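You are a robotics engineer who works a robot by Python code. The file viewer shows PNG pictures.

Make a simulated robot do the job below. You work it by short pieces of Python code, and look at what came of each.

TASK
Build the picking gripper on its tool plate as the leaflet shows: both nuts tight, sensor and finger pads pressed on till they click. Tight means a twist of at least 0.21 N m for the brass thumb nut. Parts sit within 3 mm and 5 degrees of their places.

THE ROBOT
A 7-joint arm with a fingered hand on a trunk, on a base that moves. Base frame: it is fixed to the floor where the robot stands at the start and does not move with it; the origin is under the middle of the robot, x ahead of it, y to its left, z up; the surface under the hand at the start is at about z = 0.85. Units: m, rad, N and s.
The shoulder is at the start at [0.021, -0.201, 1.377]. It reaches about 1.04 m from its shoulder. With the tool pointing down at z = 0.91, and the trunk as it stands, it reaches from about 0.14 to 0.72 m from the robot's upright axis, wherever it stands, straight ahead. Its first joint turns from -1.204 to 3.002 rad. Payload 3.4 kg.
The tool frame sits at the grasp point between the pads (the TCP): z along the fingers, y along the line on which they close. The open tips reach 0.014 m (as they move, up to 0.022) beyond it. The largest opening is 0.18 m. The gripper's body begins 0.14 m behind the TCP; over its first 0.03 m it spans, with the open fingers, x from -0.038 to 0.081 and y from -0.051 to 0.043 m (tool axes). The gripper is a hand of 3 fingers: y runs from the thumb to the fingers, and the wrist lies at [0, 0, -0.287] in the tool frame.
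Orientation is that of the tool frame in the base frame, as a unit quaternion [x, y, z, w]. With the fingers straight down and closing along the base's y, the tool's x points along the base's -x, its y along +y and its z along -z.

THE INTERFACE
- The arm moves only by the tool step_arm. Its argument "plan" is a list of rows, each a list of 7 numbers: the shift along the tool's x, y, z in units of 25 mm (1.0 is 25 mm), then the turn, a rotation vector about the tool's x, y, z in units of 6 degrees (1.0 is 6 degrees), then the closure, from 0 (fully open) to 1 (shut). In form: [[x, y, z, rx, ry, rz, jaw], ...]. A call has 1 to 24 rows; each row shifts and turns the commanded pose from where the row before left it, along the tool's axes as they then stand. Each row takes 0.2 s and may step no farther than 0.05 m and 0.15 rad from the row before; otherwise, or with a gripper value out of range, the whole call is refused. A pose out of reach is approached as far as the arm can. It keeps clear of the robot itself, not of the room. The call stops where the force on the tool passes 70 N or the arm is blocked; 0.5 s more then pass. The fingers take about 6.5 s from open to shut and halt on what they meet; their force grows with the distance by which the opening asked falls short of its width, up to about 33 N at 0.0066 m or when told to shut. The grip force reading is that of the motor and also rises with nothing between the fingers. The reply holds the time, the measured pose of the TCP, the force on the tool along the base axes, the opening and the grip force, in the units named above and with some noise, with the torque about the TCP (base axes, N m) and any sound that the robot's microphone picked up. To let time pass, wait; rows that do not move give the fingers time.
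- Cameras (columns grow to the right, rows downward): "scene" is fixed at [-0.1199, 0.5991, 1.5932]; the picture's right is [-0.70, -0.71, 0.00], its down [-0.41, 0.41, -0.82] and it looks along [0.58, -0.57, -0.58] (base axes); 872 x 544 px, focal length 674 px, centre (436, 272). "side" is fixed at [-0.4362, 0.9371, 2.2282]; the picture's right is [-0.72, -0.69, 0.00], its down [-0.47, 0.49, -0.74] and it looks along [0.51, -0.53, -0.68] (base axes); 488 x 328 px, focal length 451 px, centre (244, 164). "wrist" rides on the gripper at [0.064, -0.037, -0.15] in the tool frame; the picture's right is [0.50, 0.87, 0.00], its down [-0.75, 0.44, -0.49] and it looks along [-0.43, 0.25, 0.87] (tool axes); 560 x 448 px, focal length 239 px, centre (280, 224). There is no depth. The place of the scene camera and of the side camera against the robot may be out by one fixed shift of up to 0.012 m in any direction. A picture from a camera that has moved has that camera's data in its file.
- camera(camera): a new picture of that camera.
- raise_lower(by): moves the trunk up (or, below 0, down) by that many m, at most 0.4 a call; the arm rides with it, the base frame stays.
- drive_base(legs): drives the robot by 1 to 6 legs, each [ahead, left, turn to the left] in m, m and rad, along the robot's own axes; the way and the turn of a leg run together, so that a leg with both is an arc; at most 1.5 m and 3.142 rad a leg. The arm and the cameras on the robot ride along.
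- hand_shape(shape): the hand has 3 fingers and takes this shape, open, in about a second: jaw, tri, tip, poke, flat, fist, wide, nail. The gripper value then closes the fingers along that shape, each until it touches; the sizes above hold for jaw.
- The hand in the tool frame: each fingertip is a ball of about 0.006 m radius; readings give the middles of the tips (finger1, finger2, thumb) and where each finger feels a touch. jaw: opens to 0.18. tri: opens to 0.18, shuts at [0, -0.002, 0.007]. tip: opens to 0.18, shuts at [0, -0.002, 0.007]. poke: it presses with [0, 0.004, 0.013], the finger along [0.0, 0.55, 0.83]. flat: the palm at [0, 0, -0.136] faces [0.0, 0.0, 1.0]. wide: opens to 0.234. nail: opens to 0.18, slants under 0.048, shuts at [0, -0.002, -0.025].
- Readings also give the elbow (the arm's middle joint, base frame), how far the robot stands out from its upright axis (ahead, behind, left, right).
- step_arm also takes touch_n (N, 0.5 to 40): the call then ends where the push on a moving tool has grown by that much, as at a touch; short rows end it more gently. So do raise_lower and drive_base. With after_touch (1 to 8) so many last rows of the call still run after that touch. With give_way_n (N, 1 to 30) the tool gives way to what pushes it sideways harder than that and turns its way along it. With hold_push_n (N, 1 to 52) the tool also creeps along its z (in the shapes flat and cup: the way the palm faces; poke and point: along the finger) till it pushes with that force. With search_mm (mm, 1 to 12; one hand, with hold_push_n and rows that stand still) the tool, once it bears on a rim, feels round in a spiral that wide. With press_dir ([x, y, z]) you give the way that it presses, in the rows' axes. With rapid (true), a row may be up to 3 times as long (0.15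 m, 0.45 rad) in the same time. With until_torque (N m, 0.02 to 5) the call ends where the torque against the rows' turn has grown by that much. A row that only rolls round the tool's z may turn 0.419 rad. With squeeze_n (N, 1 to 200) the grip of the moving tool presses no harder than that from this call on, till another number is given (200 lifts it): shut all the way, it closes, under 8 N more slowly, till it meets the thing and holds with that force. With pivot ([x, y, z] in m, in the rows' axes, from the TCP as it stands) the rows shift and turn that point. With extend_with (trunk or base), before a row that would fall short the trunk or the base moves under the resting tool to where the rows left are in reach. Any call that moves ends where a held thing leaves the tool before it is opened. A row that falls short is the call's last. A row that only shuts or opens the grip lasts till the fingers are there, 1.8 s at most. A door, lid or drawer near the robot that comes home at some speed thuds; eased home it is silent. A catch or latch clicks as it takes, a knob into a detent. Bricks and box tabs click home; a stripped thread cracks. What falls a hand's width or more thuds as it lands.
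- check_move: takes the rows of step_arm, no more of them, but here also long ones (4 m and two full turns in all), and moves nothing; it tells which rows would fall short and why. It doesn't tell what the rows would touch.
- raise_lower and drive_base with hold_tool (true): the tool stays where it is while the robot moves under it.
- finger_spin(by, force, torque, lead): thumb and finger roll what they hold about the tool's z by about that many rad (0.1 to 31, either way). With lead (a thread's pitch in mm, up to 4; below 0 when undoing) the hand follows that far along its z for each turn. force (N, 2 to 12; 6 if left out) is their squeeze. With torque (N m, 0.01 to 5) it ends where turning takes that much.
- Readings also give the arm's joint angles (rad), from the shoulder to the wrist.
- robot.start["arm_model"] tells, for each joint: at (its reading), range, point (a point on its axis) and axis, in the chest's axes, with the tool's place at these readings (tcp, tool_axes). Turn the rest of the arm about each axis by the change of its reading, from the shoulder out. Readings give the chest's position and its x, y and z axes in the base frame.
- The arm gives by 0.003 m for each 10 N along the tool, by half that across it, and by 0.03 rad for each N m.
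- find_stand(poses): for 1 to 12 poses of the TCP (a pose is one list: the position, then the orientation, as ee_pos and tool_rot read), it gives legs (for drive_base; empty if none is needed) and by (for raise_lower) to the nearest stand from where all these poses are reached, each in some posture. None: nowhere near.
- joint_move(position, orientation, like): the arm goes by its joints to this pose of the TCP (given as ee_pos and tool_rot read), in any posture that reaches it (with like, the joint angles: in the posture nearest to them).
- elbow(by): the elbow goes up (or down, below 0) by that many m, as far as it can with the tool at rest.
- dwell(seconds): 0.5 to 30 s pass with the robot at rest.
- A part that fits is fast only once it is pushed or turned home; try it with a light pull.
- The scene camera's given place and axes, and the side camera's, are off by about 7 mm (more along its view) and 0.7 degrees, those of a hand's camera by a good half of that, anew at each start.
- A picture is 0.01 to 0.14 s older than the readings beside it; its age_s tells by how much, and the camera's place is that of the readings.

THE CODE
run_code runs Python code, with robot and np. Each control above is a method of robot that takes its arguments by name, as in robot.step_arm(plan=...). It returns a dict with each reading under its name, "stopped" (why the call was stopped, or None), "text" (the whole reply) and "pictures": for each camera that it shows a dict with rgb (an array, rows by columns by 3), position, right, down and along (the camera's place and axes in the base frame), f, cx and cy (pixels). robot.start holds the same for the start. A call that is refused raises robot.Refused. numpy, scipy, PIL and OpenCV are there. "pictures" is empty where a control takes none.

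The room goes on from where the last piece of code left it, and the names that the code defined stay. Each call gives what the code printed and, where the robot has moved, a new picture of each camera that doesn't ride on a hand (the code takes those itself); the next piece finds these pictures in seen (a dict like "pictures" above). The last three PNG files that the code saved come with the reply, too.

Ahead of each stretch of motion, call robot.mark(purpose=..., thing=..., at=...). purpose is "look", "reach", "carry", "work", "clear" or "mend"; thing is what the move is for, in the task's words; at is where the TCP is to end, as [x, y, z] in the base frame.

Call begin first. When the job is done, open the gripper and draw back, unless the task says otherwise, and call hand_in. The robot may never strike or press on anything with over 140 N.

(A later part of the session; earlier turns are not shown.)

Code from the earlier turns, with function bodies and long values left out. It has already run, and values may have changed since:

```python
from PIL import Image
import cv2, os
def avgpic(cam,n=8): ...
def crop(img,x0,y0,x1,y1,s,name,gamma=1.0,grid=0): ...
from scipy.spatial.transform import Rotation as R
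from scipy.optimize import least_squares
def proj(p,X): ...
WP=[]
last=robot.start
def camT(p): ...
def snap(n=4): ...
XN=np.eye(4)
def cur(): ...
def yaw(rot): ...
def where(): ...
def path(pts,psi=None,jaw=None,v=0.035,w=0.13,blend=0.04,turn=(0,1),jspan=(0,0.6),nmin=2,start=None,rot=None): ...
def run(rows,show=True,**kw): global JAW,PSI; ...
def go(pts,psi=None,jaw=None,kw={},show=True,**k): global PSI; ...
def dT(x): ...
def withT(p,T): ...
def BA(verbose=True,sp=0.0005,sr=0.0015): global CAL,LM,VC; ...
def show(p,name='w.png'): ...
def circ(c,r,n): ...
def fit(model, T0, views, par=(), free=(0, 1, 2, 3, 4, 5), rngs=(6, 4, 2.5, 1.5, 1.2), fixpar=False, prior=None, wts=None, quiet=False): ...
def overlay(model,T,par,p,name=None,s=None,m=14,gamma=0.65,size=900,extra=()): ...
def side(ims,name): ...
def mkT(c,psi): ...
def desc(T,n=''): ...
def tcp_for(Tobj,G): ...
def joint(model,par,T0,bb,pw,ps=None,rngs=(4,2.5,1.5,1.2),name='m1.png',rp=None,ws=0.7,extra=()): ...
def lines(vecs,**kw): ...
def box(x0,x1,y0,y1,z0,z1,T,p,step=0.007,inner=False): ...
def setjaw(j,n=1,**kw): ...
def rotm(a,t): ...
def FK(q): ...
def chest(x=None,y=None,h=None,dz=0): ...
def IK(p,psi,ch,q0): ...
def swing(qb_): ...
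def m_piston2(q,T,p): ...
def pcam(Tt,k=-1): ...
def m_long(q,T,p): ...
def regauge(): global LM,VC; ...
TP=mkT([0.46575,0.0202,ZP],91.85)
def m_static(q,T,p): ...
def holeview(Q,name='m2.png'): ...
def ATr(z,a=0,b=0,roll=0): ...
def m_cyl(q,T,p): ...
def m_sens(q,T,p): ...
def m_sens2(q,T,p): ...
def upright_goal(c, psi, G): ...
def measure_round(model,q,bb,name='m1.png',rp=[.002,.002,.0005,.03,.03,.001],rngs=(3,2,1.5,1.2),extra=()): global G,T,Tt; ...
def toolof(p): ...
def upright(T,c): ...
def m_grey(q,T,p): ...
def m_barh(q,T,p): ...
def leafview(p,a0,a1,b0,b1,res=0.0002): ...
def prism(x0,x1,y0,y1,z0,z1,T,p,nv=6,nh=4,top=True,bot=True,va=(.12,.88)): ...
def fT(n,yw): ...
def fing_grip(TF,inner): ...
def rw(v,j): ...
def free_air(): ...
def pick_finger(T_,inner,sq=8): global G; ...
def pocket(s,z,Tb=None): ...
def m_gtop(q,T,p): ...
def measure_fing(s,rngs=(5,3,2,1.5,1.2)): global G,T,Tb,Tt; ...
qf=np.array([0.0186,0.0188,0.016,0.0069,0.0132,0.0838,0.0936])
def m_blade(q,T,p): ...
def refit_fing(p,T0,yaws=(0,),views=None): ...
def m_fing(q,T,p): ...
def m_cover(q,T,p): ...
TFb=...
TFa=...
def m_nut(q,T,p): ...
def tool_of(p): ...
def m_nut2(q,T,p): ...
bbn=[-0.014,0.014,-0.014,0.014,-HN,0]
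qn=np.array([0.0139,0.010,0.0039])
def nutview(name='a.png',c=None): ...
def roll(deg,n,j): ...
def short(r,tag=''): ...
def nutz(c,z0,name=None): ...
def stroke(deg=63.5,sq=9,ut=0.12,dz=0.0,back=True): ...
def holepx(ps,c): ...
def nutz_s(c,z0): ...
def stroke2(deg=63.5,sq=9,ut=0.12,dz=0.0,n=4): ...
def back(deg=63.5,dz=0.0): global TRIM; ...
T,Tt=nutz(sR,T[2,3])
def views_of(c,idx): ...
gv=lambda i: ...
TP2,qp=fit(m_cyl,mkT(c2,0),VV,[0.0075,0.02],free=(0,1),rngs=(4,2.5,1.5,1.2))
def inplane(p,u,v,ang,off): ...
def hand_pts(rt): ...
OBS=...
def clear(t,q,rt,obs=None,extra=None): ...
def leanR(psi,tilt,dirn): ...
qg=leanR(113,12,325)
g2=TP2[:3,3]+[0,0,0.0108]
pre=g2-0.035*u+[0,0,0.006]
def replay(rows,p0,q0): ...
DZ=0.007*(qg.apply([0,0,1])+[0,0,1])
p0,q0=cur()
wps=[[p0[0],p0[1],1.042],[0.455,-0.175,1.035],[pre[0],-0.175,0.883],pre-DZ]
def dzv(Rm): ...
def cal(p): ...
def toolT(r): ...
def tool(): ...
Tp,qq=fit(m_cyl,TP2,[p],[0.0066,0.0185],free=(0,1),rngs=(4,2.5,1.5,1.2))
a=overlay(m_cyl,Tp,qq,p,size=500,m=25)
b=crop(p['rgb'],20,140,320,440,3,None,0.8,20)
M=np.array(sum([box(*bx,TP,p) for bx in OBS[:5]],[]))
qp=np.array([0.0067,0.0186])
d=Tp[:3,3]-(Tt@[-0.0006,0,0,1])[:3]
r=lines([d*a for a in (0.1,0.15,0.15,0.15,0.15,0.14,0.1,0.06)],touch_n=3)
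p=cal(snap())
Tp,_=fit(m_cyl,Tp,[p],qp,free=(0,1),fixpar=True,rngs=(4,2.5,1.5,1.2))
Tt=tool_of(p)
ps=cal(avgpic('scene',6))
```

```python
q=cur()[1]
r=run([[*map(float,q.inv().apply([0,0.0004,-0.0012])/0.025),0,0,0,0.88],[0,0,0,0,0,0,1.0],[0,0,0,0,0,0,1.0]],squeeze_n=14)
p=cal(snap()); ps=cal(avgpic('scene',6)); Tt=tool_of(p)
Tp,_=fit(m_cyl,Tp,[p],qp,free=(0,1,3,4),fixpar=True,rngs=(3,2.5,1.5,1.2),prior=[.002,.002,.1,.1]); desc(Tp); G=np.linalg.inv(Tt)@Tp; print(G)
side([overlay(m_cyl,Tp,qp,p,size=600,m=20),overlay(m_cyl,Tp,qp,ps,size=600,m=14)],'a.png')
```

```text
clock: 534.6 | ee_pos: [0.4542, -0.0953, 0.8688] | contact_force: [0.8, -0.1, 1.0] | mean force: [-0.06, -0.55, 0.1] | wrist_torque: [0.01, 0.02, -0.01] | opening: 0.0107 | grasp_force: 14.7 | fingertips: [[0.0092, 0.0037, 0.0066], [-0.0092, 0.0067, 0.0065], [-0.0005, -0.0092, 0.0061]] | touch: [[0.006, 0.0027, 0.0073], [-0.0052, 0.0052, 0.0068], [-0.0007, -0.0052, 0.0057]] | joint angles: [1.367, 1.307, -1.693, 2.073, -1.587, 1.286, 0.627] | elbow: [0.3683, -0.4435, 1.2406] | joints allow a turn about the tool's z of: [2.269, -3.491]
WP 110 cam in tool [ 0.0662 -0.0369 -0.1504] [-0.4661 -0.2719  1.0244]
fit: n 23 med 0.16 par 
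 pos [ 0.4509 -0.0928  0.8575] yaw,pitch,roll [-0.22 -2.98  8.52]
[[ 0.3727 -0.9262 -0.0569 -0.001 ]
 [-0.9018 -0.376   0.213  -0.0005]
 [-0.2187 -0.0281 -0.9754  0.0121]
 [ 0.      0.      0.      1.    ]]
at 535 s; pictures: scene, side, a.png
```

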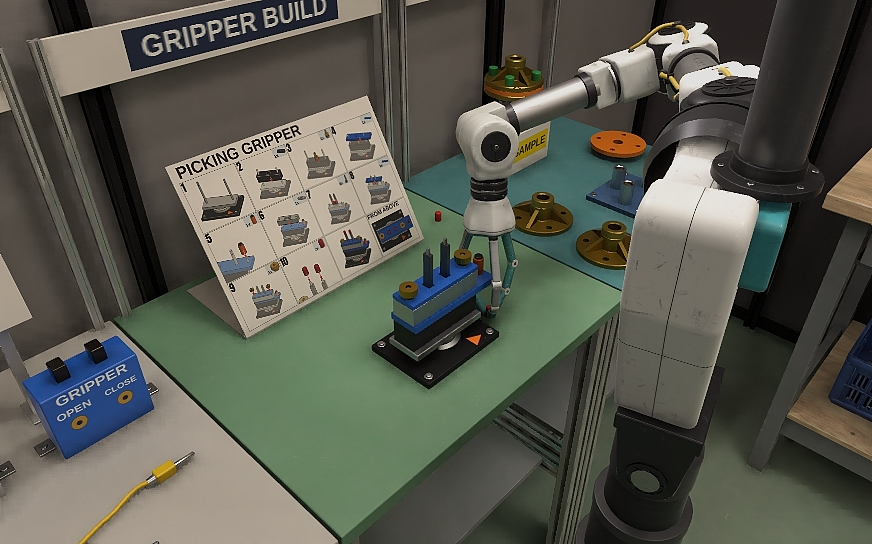

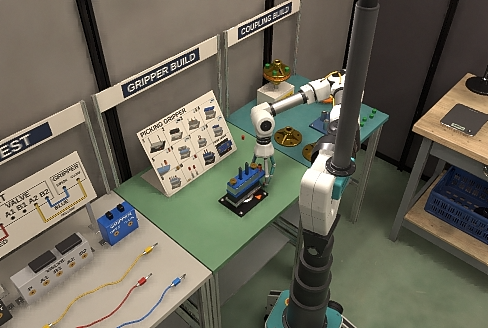

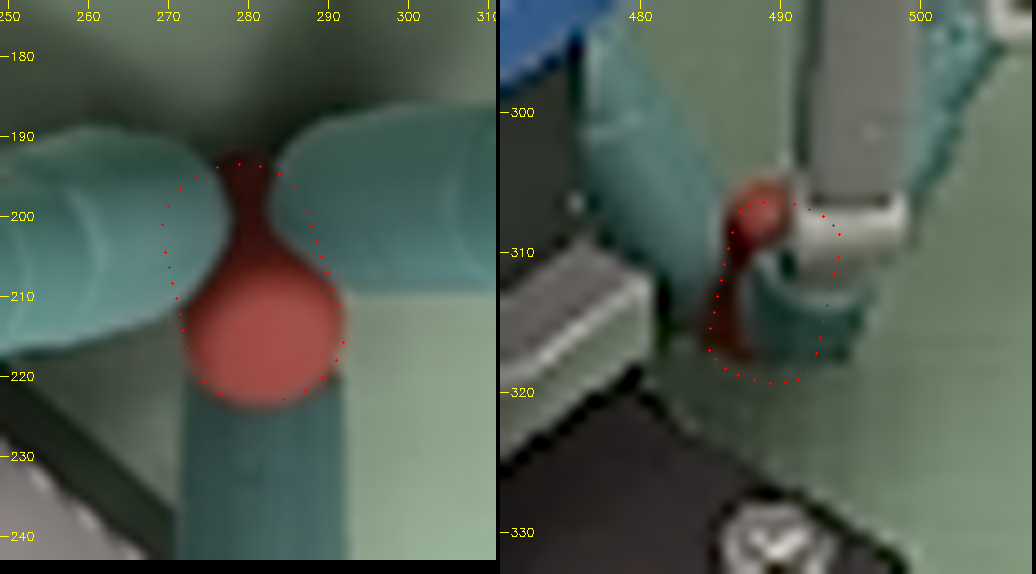

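```python
print(qf)
import io,contextlib
def locate(i,c):
    global last
    keep=last; last=WP[i]['r']; p=cal(WP[i])
    try:
        with contextlib.redirect_stdout(io.StringIO()):
            T_,Tt_=joint(m_nut2,qn,tool_of(p)@np.array([[1,0,0,0],[0,-1,0,0],[0,0,-1,-0.005],[0,0,0,1.]]),bbn,p,None,rp=[.002,.002,.002,.01,.01,.001],rngs=(3,2,1.5,1.2),name=None)
    finally: last=keep
    return withT(p,Tt_@XN@dT(CAL['W']))
VP={i:locate(i,None) for i in (87,91,93,96,97,98,103,105,106,107)}
def m_peg(q,T,p):
    return circ([0,0,0],q[0],12)
pa=(TFa@[0.0058,0,0.0936,1])[:3]; pb=(TFb@[0.0058,0,0.0936,1])[:3]; print(pa,pb)
for X,nm in ((pa,'a.png'),(pb,'b.png')):
    ims=[]
    for i in (91,96,97,98,106,107):
        p=VP[i]; u,v=proj(p,X); x0,y0=int(u)-16,int(v)-16; a=crop(p['rgb'],x0,y0,x0+32,y0+32,9,None,0.9,5)
        cv2.drawMarker(a,(int((u-x0)*9),int((v-y0)*9)),(255,0,0),0,11,1); ims.append(a)
    side(ims,nm)
```

```text
[0.0186 0.0188 0.016  0.0069 0.0132 0.0838 0.0936]
[0.4654 0.0019 1.0558] [0.4642 0.039  1.056 ]
at 535 s; pictures: a.png, b.png
```

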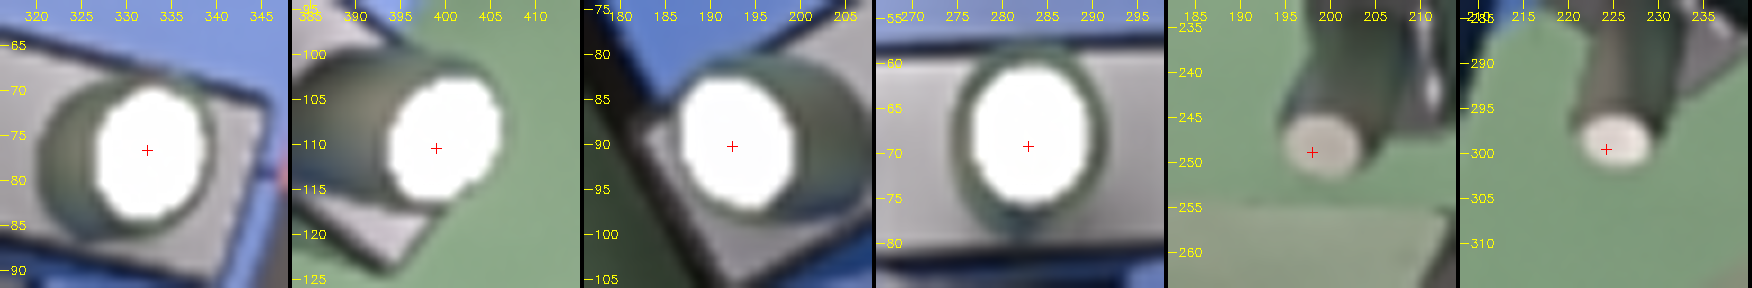

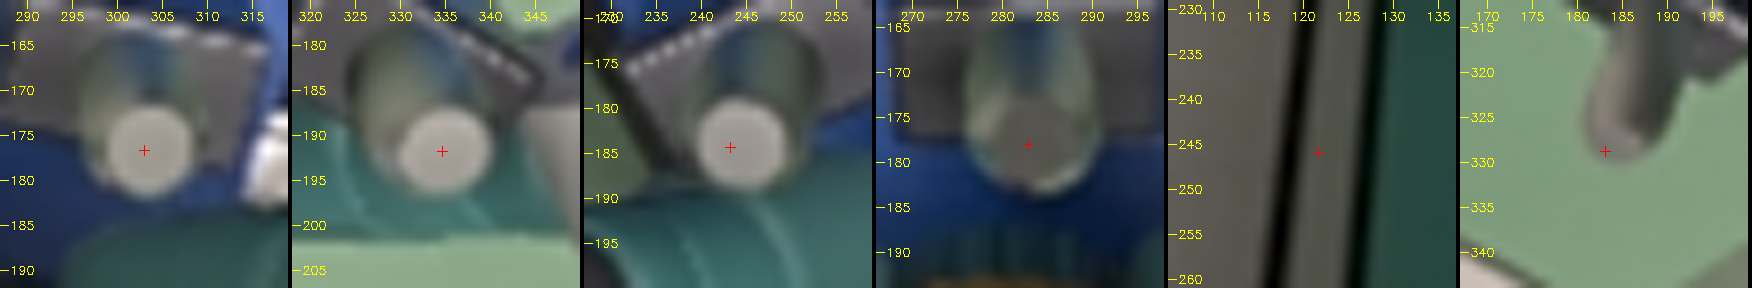

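```python
def tri2(obs,X0):
    s=least_squares(lambda X: np.concatenate([proj(p,X)-np.array(uv) for p,uv in obs]),X0,x_scale=1e-3); print(s.fun.round(1)); return s.x
pa=tri2([(VP[91],(332.6,77.0)),(VP[96],(400.0,109.5)),(VP[97],(193.0,89.9)),(VP[98],(283.0,68.2)),(VP[106],(199.2,248.3)),(VP[107],(225.3,298.4))],pa)
pb=tri2([(VP[91],(303.7,176.7)),(VP[96],(335.0,191.6)),(VP[97],(244.5,184.0)),(VP[98],(283.3,178.0))],pb); print(pa,pb)
p=cal(WP[110]); Tt=tool_of(p); T0=Tp.copy(); T0[2,3]+=0.002
Tp,_=fit(m_cyl,T0,[p],qp,free=(0,1,3,4),fixpar=True,rngs=(3,2.5,1.5,1.2),prior=[.002,.002,.1,.1]); desc(Tp); G=np.linalg.inv(Tt)@Tp; print(G)
t,q=tcp_for(upright_goal(pa+[0,0,0.007],165,G),G); t=t-dzv(q.as_matrix()); print(t,yaw(q),q.apply([0,0,1]))
p0,q0=cur()
wps=[p0+[0,-0.006,0.005],[p0[0],-0.175,0.885],[p0[0],-0.175,1.10],[t[0],t[1],1.105],t]
kwp=dict(psi=yaw(q),rot=q,v=0.024,blend=[0.004,0.03,0.09,0.025],turn=(0.3,0.85))
rows=path(wps,**kwp)
cl=[clear(pp+dzv(qq.as_matrix()),qq,0.011,extra=[[0,0,0.006,0.009]]).min() for pp,qq in replay(rows,p0,q0)]; print(np.round(np.array(cl)*1000))
if min(cl)>0.006:
    robot.mark(purpose='carry',thing='finger pad',at=[float(t[0]),float(t[1]),1.066])
    r=run(rows); PSI=165; where()
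    bbp=[-0.0067,0.0067,-0.0067,0.0067,0,0.0186]
    measure_round(m_cyl,qp,bbp,rp=[.002,.002,.0015,.08,.08,.001],extra=[pa,pb]); print(G)
    print('bottom - peg mm',(T[:3,3]-pa)*1000)
```

```text
[ 0.  -0.9 -0.9  0.4 -0.1 -0.6  0.4  0.3 -0.2  0.1 -0.4  0.2]
[-0.2  0.1 -0.2  0.3 -0.3 -0.2  0.3 -0.1]
[0.4653 0.0017 1.0552] [0.4639 0.0391 1.0555]
fit: n 27 med 0.08 par 
 pos [ 0.4515 -0.0937  0.8594] yaw,pitch,roll [0.27 0.26 8.87]
[[ 0.3752 -0.9265 -0.0296 -0.0003]
 [-0.9126 -0.3748  0.1635 -0.0005]
 [-0.1626 -0.0343 -0.9861  0.01  ]
 [ 0.      0.      0.      1.    ]]
[0.4666 0.0037 1.0721] 164.86027231464016 [-0.0709 -0.1503 -0.9861]
[  6.   6.  21.  40.  54.  58.  65.  65.  69.  77.  86.  94.  99. 101.  92.  77.  62.  48.  37.  23.   8.   0.]
at 535 s; pictures: none, as the robot has not moved
```

```python
robot.mark(purpose='carry',thing='finger pad',at=[float(t[0]),float(t[1]),1.066])
r=run(rows); PSI=165; where()
bbp=[-0.0067,0.0067,-0.0067,0.0067,0,0.0186]
measure_round(m_cyl,qp,bbp,rp=[.002,.002,.0015,.08,.08,.001],extra=[pa,pb]); print(G)
print('bottom - peg mm',(T[:3,3]-pa)*1000)
def padview(c,name='a.png'):
    p=pcam(Tt); ps=cal(avgpic('scene',10))
    side([overlay(m_cyl,T,qp,p,size=700,m=16,extra=[c]),overlay(m_cyl,T,qp,ps,size=800,m=14,extra=[c])],name); return p,ps
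p,ps=padview(pa)
```

```text
clock: 539.7 | ee_pos: [0.4673, 0.0038, 1.0705] | contact_force: [-0.5, 0.1, 0.5] | wrist_torque: [0.0, -0.01, 0.03] | opening: 0.0038 | grasp_force: 9.9 | fingertips: [[0.008, -0.0097, 0.0037], [0.0046, 0.013, 0.0031], [-0.0004, -0.0036, 0.0055]] | touch: [[0.0094, -0.0049, 0.0019], [0.0057, 0.0084, 0.0042], [0.0028, -0.0052, 0.0057]] | joint angles: [1.599, 0.817, -1.361, 2.016, -1.41, 1.918, 0.209] | elbow: [0.4924, -0.2992, 1.2828] | joints allow a turn about the tool's z of: [3.142, -3.142]
TCP [0.4662 0.0026 1.0713] yaw 164.63 z axis [-0.0758 -0.1482 -0.9861]
WP 111 cam in tool [ 0.0634 -0.0368 -0.1506] [-0.4668 -0.2677  1.0234]
edges [119, 4, 8] tool corr [ 0.0007 -0.0005  0.      0.0008  0.0011  0.0011]
shift in hand pos [-0.      0.0001 -0.0004] yaw,pitch,roll [-0.    0.07 -0.25]
 pos [0.4655 0.001  1.0609] yaw,pitch,roll [52.53  0.07 -0.04]
[[ 0.3752 -0.9264 -0.0331 -0.0003]
 [-0.9128 -0.3755  0.1608 -0.0006]
 [-0.1614 -0.0301 -0.9864  0.0104]
 [ 0.      0.      0.      1.    ]]
bottom - peg mm [ 0.1548 -0.6803  5.6599]
at 540 s; pictures: scene, side, m1.png, a.png
```

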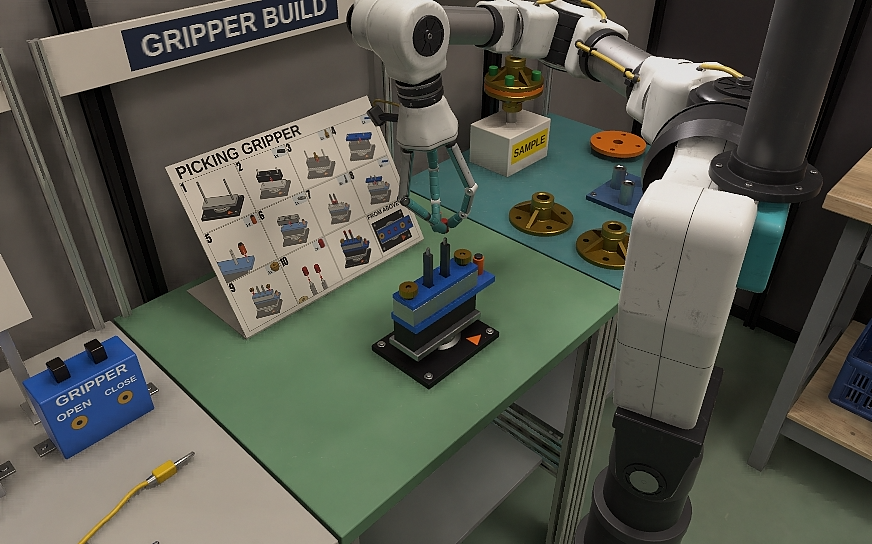

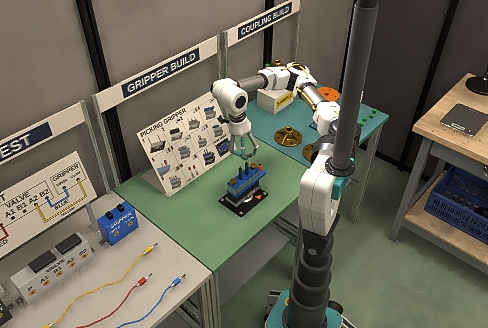

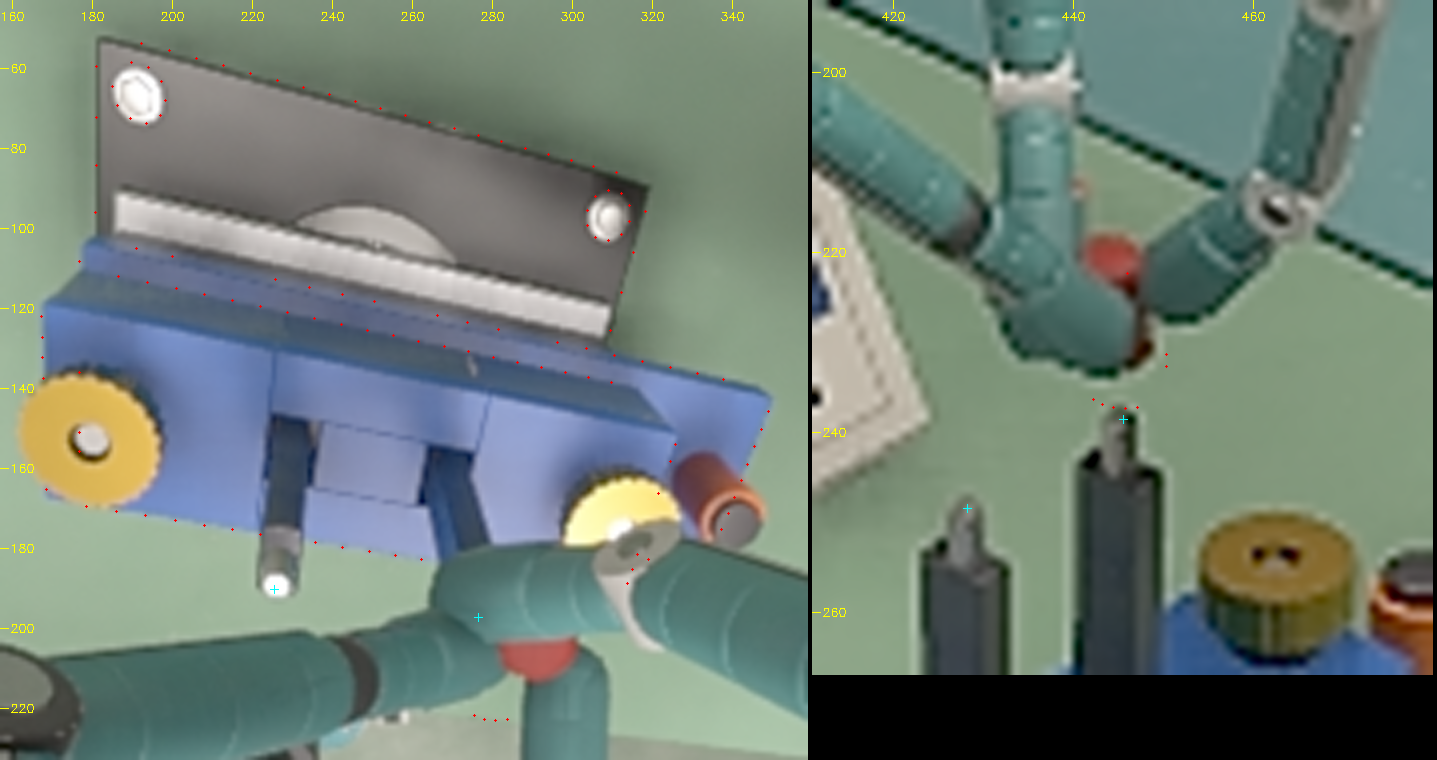

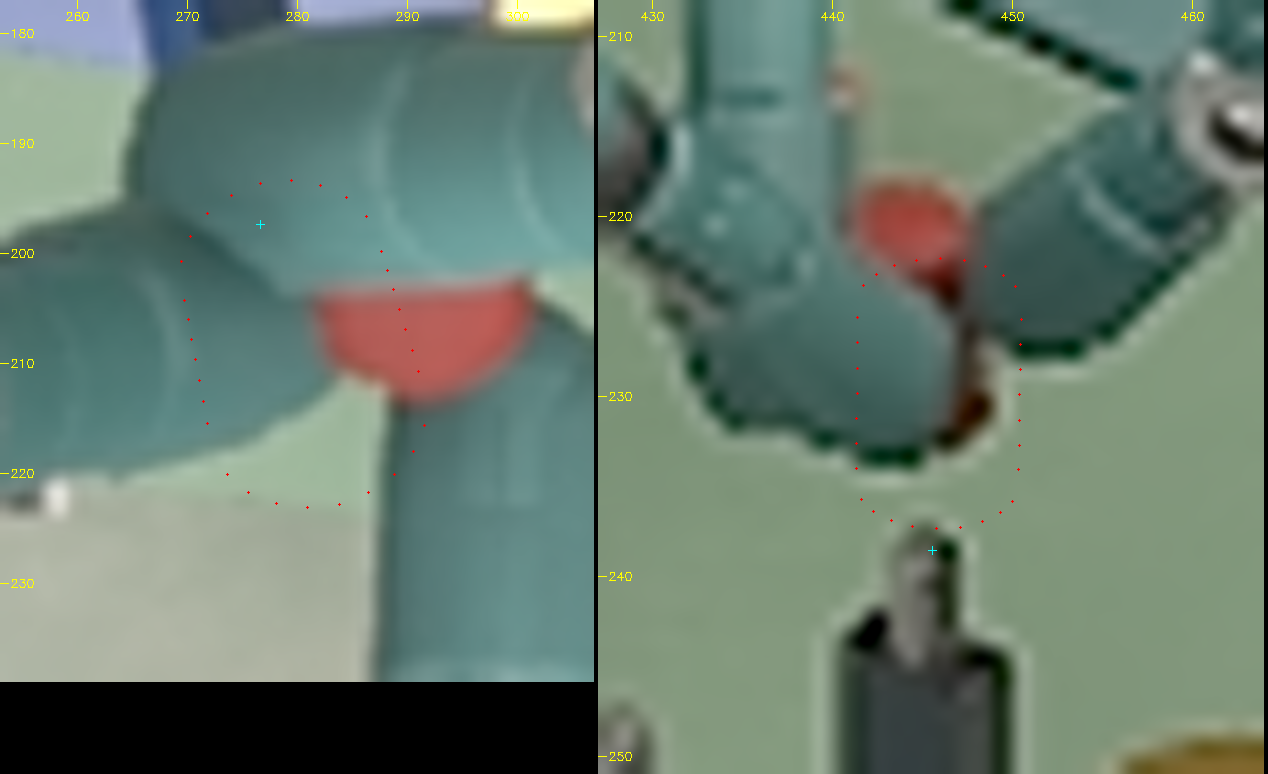

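```python
ps=cal(avgpic('scene',24)); pw=withT(avgpic('wrist',16),Tt@XN@dT(CAL['W'])); pd=cal(avgpic('side',16))
side([crop(pw['rgb'],272,192,312,222,20,None,0.8,5),crop(ps['rgb'],432,212,458,248,24,None,0.6,2)],'a.png')
u,v=proj(pd,pa).astype(int); crop(pd['rgb'],u-12,v-16,u+12,v+8,30,'b.png',0.7,2)
show(pw)
```

```text
at 540 s; pictures: a.png, b.png, w.png
```

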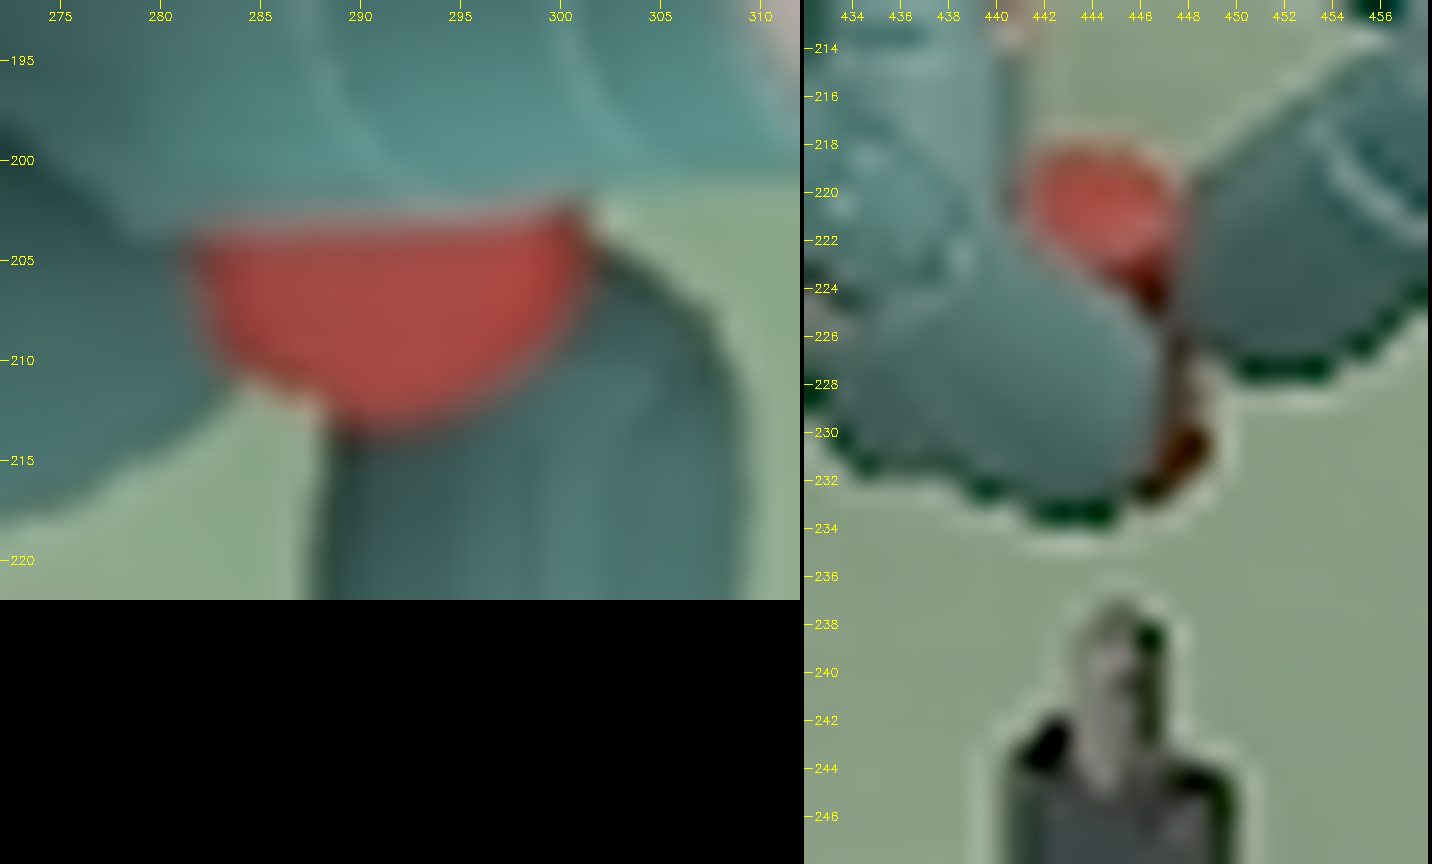

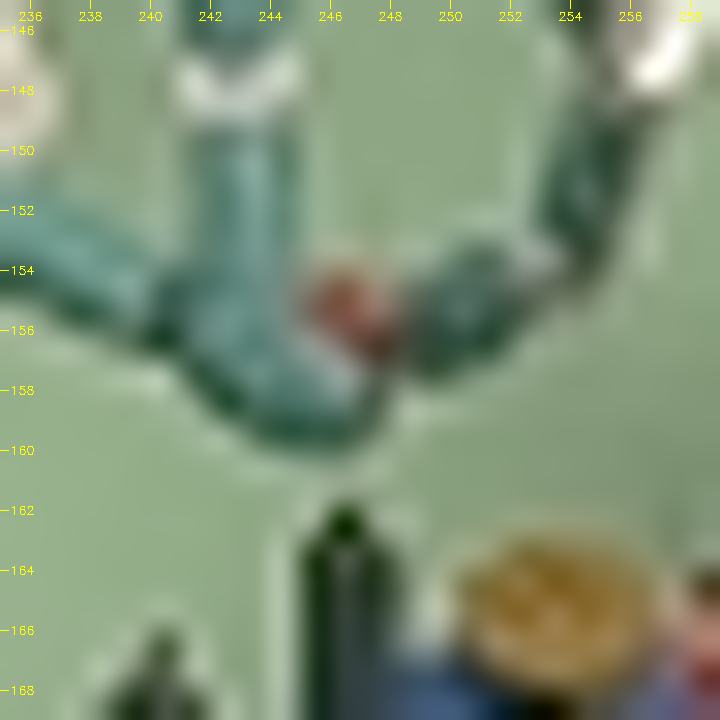

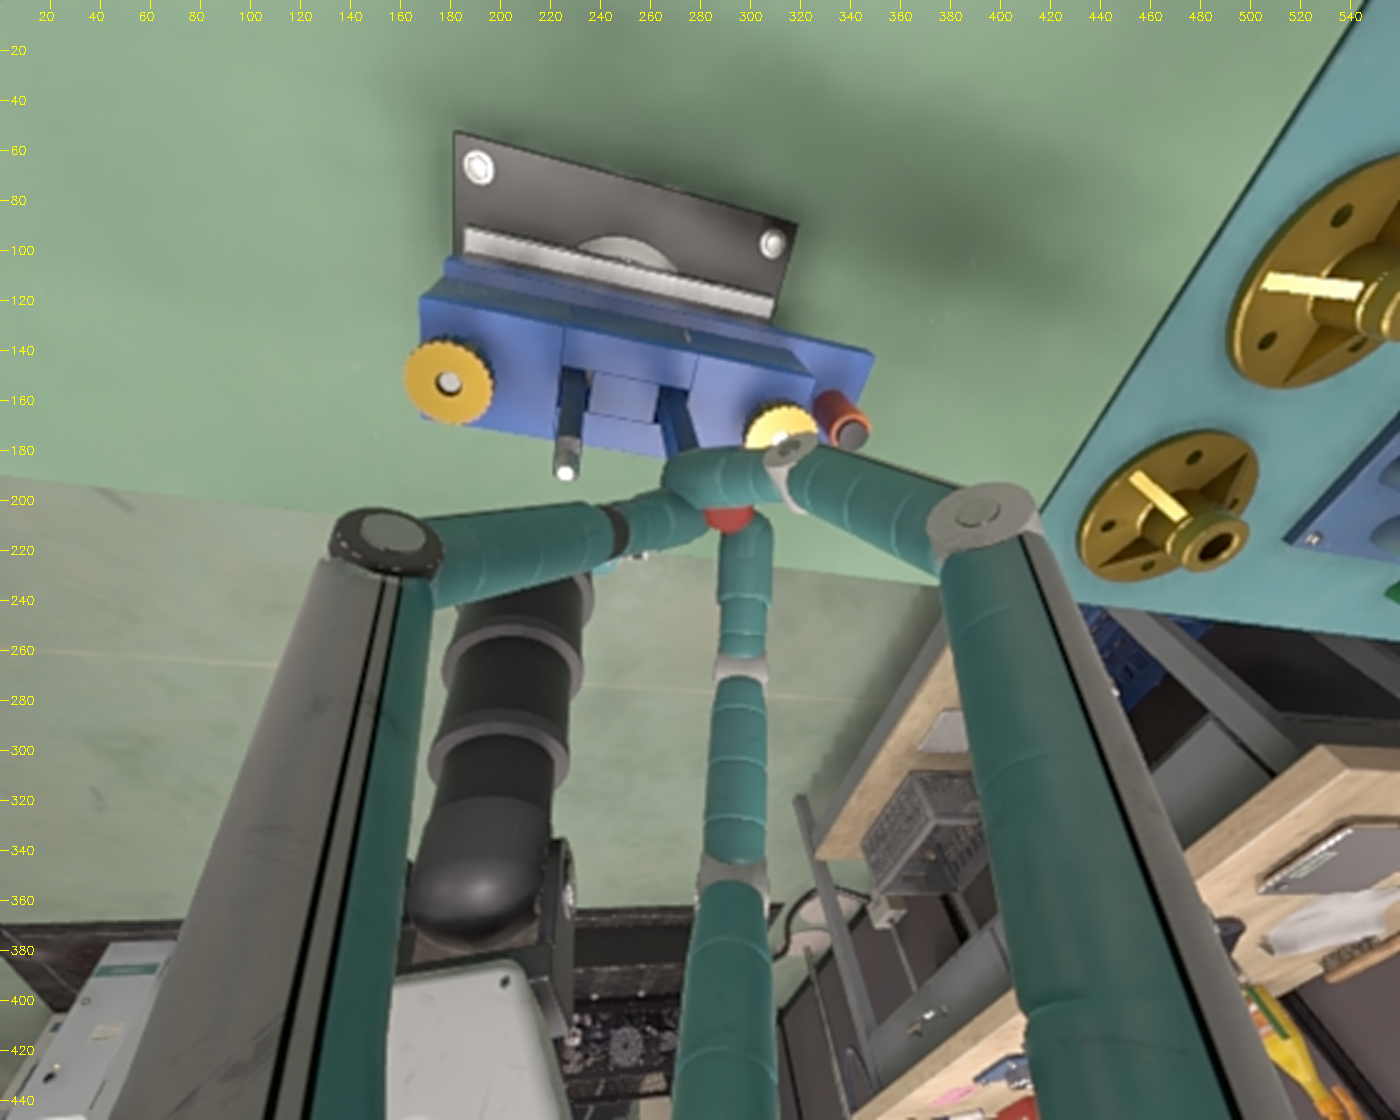

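```python
from scipy.spatial import ConvexHull
def pad_surface():
    a=np.linspace(0,2*np.pi,72,endpoint=False); r_,H=qp
    return np.vstack([np.c_[rr*np.cos(a),rr*np.sin(a),np.full(72,z)] for rr,z in ((r_,0.0004),(r_,H-0.0012),(r_-0.0004,H-0.0004),(r_-0.0012,H))])
PS_=pad_surface()
def sd(p,T,pts):
    uv=proj(p,PS_@T[:3,:3].T+T[:3,3]); E=ConvexHull(uv).equations
    return (np.array(pts)@E[:,:2].T+E[:,2]).max(1)
def redness(p):
    a=p['rgb'].astype(float); return (a[...,0]-a[...,1])/(a[...,0]+a[...,1]+20)
def padfit(T0,obs,axis_pts=(),prior=(.01,.01,.01,.15,.15)):
    def f(x):
        T=T0@dT(np.r_[x,0]); r=[sd(p,T,pts)/s for p,pts,s in obs]
        for X,s in axis_pts: r.append((np.linalg.inv(T)@np.r_[X,1])[:2]/s)
        return np.concatenate(r+[x/np.array(prior)])
    s=least_squares(f,np.zeros(5),x_scale=[1e-3]*3+[.05]*2,diff_step=None,jac='3-point'); C=np.linalg.inv(s.jac.T@s.jac)
    print('res',s.fun.round(1)); print('sd',np.sqrt(np.diag(C))*[1e3,1e3,1e3,57,57]); return T0@dT(np.r_[s.x,0])
ow=[(281.2,205),(282.8,209.5),(286,212.2),(291.5,213.7),(297,211.6),(300.3,208.3),(301.6,204)]
os_=np.array([(440.5,220.3),(441.8,218.5),(444.3,217.9),(446.8,218.8),(448.9,228),(449.1,230.5),(448.2,232.2),(446.5,233.2)])+[0.3,0]
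T0=mkT((Tt@[0.0073,0.0022,-0.0035,1])[:3]-[0,0,0.009],0)
for ax in ([],[((Tt@[0.0073,0.0022,-0.0035,1])[:3],0.0005)]):
    T=padfit(T0,[(pw,ow,0.3),(ps,os_,0.3)],ax); desc(T); print('top',(T@[0,0,qp[1],1])[:3],'axis',T[:3,2])
G=np.linalg.inv(Tt)@T; print(G)
side([overlay(m_cyl,T,qp,pw,size=700,m=10,extra=[pa]),overlay(m_cyl,T,qp,ps,size=800,m=12,extra=[pa])],'a.png')
```

```text
res [-0.3  0.  -0.1  0.4 -1.  -0.7 -0.  -2.3  1.2  2.2  1.7 -0.1 -0.4  0.6  1.   0.1 -0.4 -0.4 -1.2  0.3]
sd [0.958  0.9201 0.3034 2.9379 4.3089]
 pos [ 0.4737 -0.0059  1.0619] yaw,pitch,roll [ -0.23   2.61 -10.07]
top [ 0.4746 -0.0027  1.0802] axis [0.0456 0.1746 0.9836]
res [-0.5 -0.2 -0.7  0.1 -0.6 -0.1 -0.1 -2.5  1.5  2.5  1.7  0.2 -0.7  0.6  1.1 -2.2  3.1 -0.1 -0.3 -0.3 -0.6  1.2]
sd [0.7704 0.7195 0.3619 2.547  3.3798]
 pos [ 0.472  -0.0043  1.0624] yaw,pitch,roll [-0.47 10.02 -5.32]
top [ 0.4753 -0.0026  1.0807] axis [0.174  0.0913 0.9805]
[[ 0.9566 -0.2694  0.1111  0.0073]
 [-0.2739 -0.9614  0.0272  0.003 ]
 [ 0.0994 -0.0564 -0.9934  0.0092]
 [ 0.      0.      0.      1.    ]]
at 540 s; pictures: a.png
```

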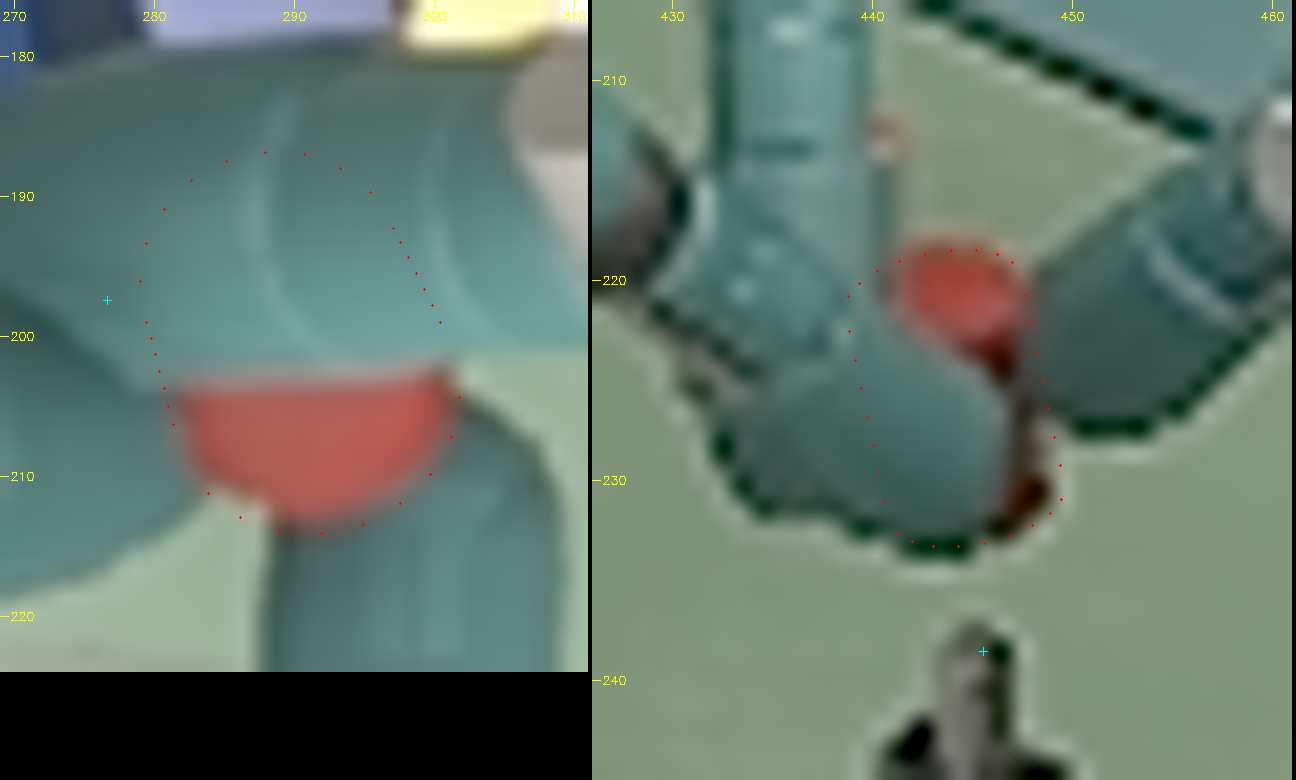

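```python
def finger_caps(ft):
    C=[]
    for tp,a in zip(ft,(30,150,-90)):
        e=np.array([np.cos(np.radians(a)),np.sin(np.radians(a)),0]); n=np.array([-e[1],e[0],0]); tp=np.array(tp)-[0.0003,0,0.007]
        tp=tp+0.0015*e
        j=tp+0.028*e-0.2*(tp@n)*n+[0,0,-0.028]; k=(0.056+0.55*(tp@e-0.0125))*e+0.5*(tp@n)*n+[0,0,-0.077]
        C+=[(tp+(j-tp)*s,0.0068+0.001*s) for s in np.linspace(0,1,20)]+[(j+(k-j)*s,0.008) for s in np.linspace(0,1,20)]
    return C
def render(p,Tt_,T_,ft,c,half=14,s=12):
    u0,v0=proj(p,c); n=2*half*s; g=(np.arange(n)+0.5)/s-half; U,V=np.meshgrid(u0+g,v0+g)
    D=(U[...,None]-p['cx'])/p['f']*np.array(p['right'])+(V[...,None]-p['cy'])/p['f']*np.array(p['down'])+np.array(p['along']); D/=np.linalg.norm(D,axis=2,keepdims=True); o=np.array(p['position'])
    Z=np.full((n,n),9.); im=np.zeros((n,n,3))+[130,160,125]
    for X,r_ in finger_caps(ft):
        X=(Tt_@np.r_[X,1])[:3]-o; b=D@X; h=r_*r_-(X@X-b*b); t_=np.where(h>0,b-np.sqrt(np.maximum(h,0)),9); m=t_<Z; Z[m]=t_[m]; im[m]=np.array([60,110,105])*(0.6+0.6*np.sqrt(h[m])/r_)[:,None]
    Ti=np.linalg.inv(T_); ol=(Ti@np.r_[o,1])[:3]; Dl=D@Ti[:3,:3].T
    A=(Dl[...,:2]**2).sum(2); B=Dl[...,:2]@ol[:2]; h=B*B-A*(ol[:2]@ol[:2]-qp[0]**2); t_=(-B-np.sqrt(np.maximum(h,0)))/A; z=ol[2]+t_*Dl[...,2]; m=(h>0)&(z>0)&(z<qp[1])&(t_<Z); Z[m]=t_[m]; im[m]=[90,20,20]
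    t_=(qp[1]-ol[2])/Dl[...,2]; m=(((ol[:2]+t_[...,None]*Dl[...,:2])**2).sum(2)<qp[0]**2)&(t_<Z); im[m]=[190,70,60]
    return im.astype(np.uint8)
T=padfit(T0,[(pw,ow,0.3),(ps,os_[1:],0.3)],[((Tt@[0.0078,0.0024,-0.0035,1])[:3],0.001)]); desc(T); print(T[:3,2]); G=np.linalg.inv(Tt)@T; print(G)
ft=last['fingertips']; cc=(T@[0,0,0.009,1])[:3]
u,v=proj(ps,cc); u2,v2=proj(pw,cc); print(u,v,u2,v2)
side([render(ps,Tt,T,ft,cc),crop(ps['rgb'],int(round(u))-14,int(round(v))-14,int(round(u))+14,int(round(v))+14,12,None,0.7,5),render(pw,Tt,T,ft,cc,28,6),crop(pw['rgb'],int(round(u2))-28,int(round(v2))-28,int(round(u2))+28,int(round(v2))+28,6,None,0.8,10)],'a.png')
ims=[]
for psi in (20,35,50,105,120,135,235,255,275,295):
    To=upright_goal(pa+[0,0,0.007],psi,G); a=render(ps,To@np.linalg.inv(G),To,ft,pa+[0,0,0.016],12,12); cv2.putText(a,str(psi),(5,20),0,0.7,(255,255,0),2); ims.append(a)
Image.fromarray(np.vstack([np.hstack(ims[:5]),np.hstack(ims[5:])])).save('b.png')
```

```text
res [-0.2 -0.1 -0.4  0.4 -0.8 -0.4 -0.2  0.7  1.8  1.6  0.1 -0.3  1.1  1.5 -0.9  1.4 -0.  -0.4 -0.3 -0.9  0.8]
sd [1.0978 1.0243 0.4442 3.2076 4.9128]
 pos [ 0.4729 -0.0052  1.0624] yaw,pitch,roll [-0.48  6.73 -8.12]
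[0.1173 0.1402 0.9832]
[[ 0.9629 -0.2665  0.0433  0.0084]
 [-0.2666 -0.9638 -0.0043  0.0036]
 [ 0.0429 -0.0074 -0.9991  0.0093]
 [ 0.      0.      0.      1.    ]]
444.1781309247871 225.91119199855228 290.5580087186768 199.49024576463415
at 540 s; pictures: a.png, b.png
```

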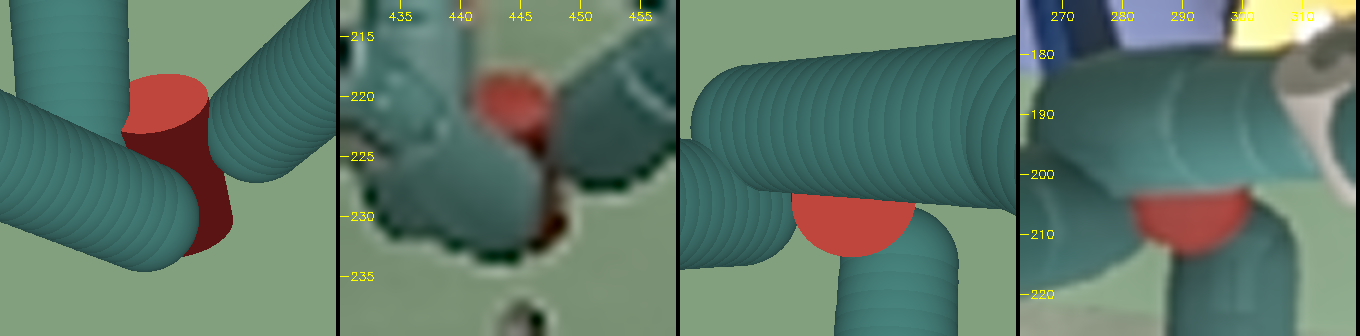

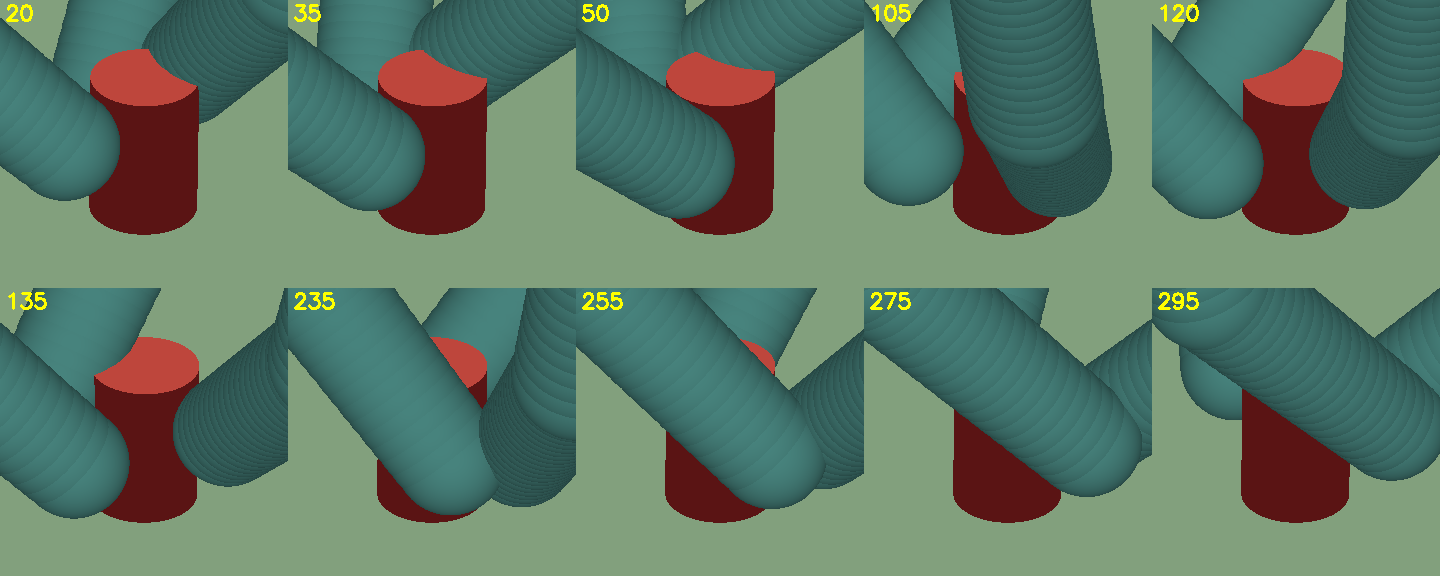

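```python
OBS1=[(withT(pw,np.linalg.inv(Tt)@camT(pw)),ow,0.3),(withT(ps,np.linalg.inv(Tt)@camT(ps)),os_[1:],0.3)]; FT1=np.array(last['fingertips']); pw1=pw
t,q=tcp_for(upright_goal(pa+[0,0,0.006],120,G),G); t=t-dzv(q.as_matrix()); print(t,yaw(q),q.apply([0,0,1]))
robot.mark(purpose='mend',thing='finger pad',at=[float(a) for a in t])
r=go([t],psi=yaw(q),rot=q)
def relocate():
    global Tt
    p=cal(snap(8))
    with contextlib.redirect_stdout(io.StringIO()):
        _,Tt=joint(m_cyl,qp,tool()@G,bbp,p,None,rp=[1e-5]*6,name=None,rngs=(3,2,1.5,1.2))
    return pcam(Tt),cal(avgpic('scene',20))
pw,ps=relocate(); T=Tt@G; desc(T)
side([overlay(m_cyl,T,qp,pw,size=700,m=10,extra=[pa]),overlay(m_cyl,T,qp,ps,size=800,m=12,extra=[pa])],'a.png')
side([crop(pw['rgb'],272,192,312,222,20,None,0.8,5),crop(ps['rgb'],432,216,458,252,24,None,0.6,2)],'b.png')
```

```text
[0.4638 0.0114 1.0702] 119.99460370191231 [ 0.0254 -0.0354 -0.9991]
clock: 542.2 | ee_pos: [0.4642, 0.0136, 1.0711] | contact_force: [0.4, 0.1, -0.9] | wrist_torque: [0.01, -0.01, 0.01] | opening: 0.0039 | grasp_force: 9.8 | fingertips: [[0.008, -0.0097, 0.0037], [0.0046, 0.013, 0.0031], [-0.0004, -0.0036, 0.0055]] | touch: [[0.0088, -0.0046, 0.0023], [0.0062, 0.01, 0.0042], [0.004, -0.0054, 0.0055]] | joint angles: [1.731, 0.895, -1.48, 2.129, -1.428, 1.728, 1.007] | elbow: [0.474, -0.3254, 1.3139] | joints allow a turn about the tool's z of: [1.92, -4.014]
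TCP [0.4646 0.0131 1.0715] yaw 120.20 z axis [ 0.0286 -0.0346 -0.999 ]
WP 112 cam in tool [ 0.0646 -0.0371 -0.1503] [-0.4673 -0.2703  1.0237]
 pos [0.4665 0.0032 1.0622] yaw,pitch,roll [-44.3   -0.19   0.14]
at 542 s; pictures: scene, side, a.png, b.png
```

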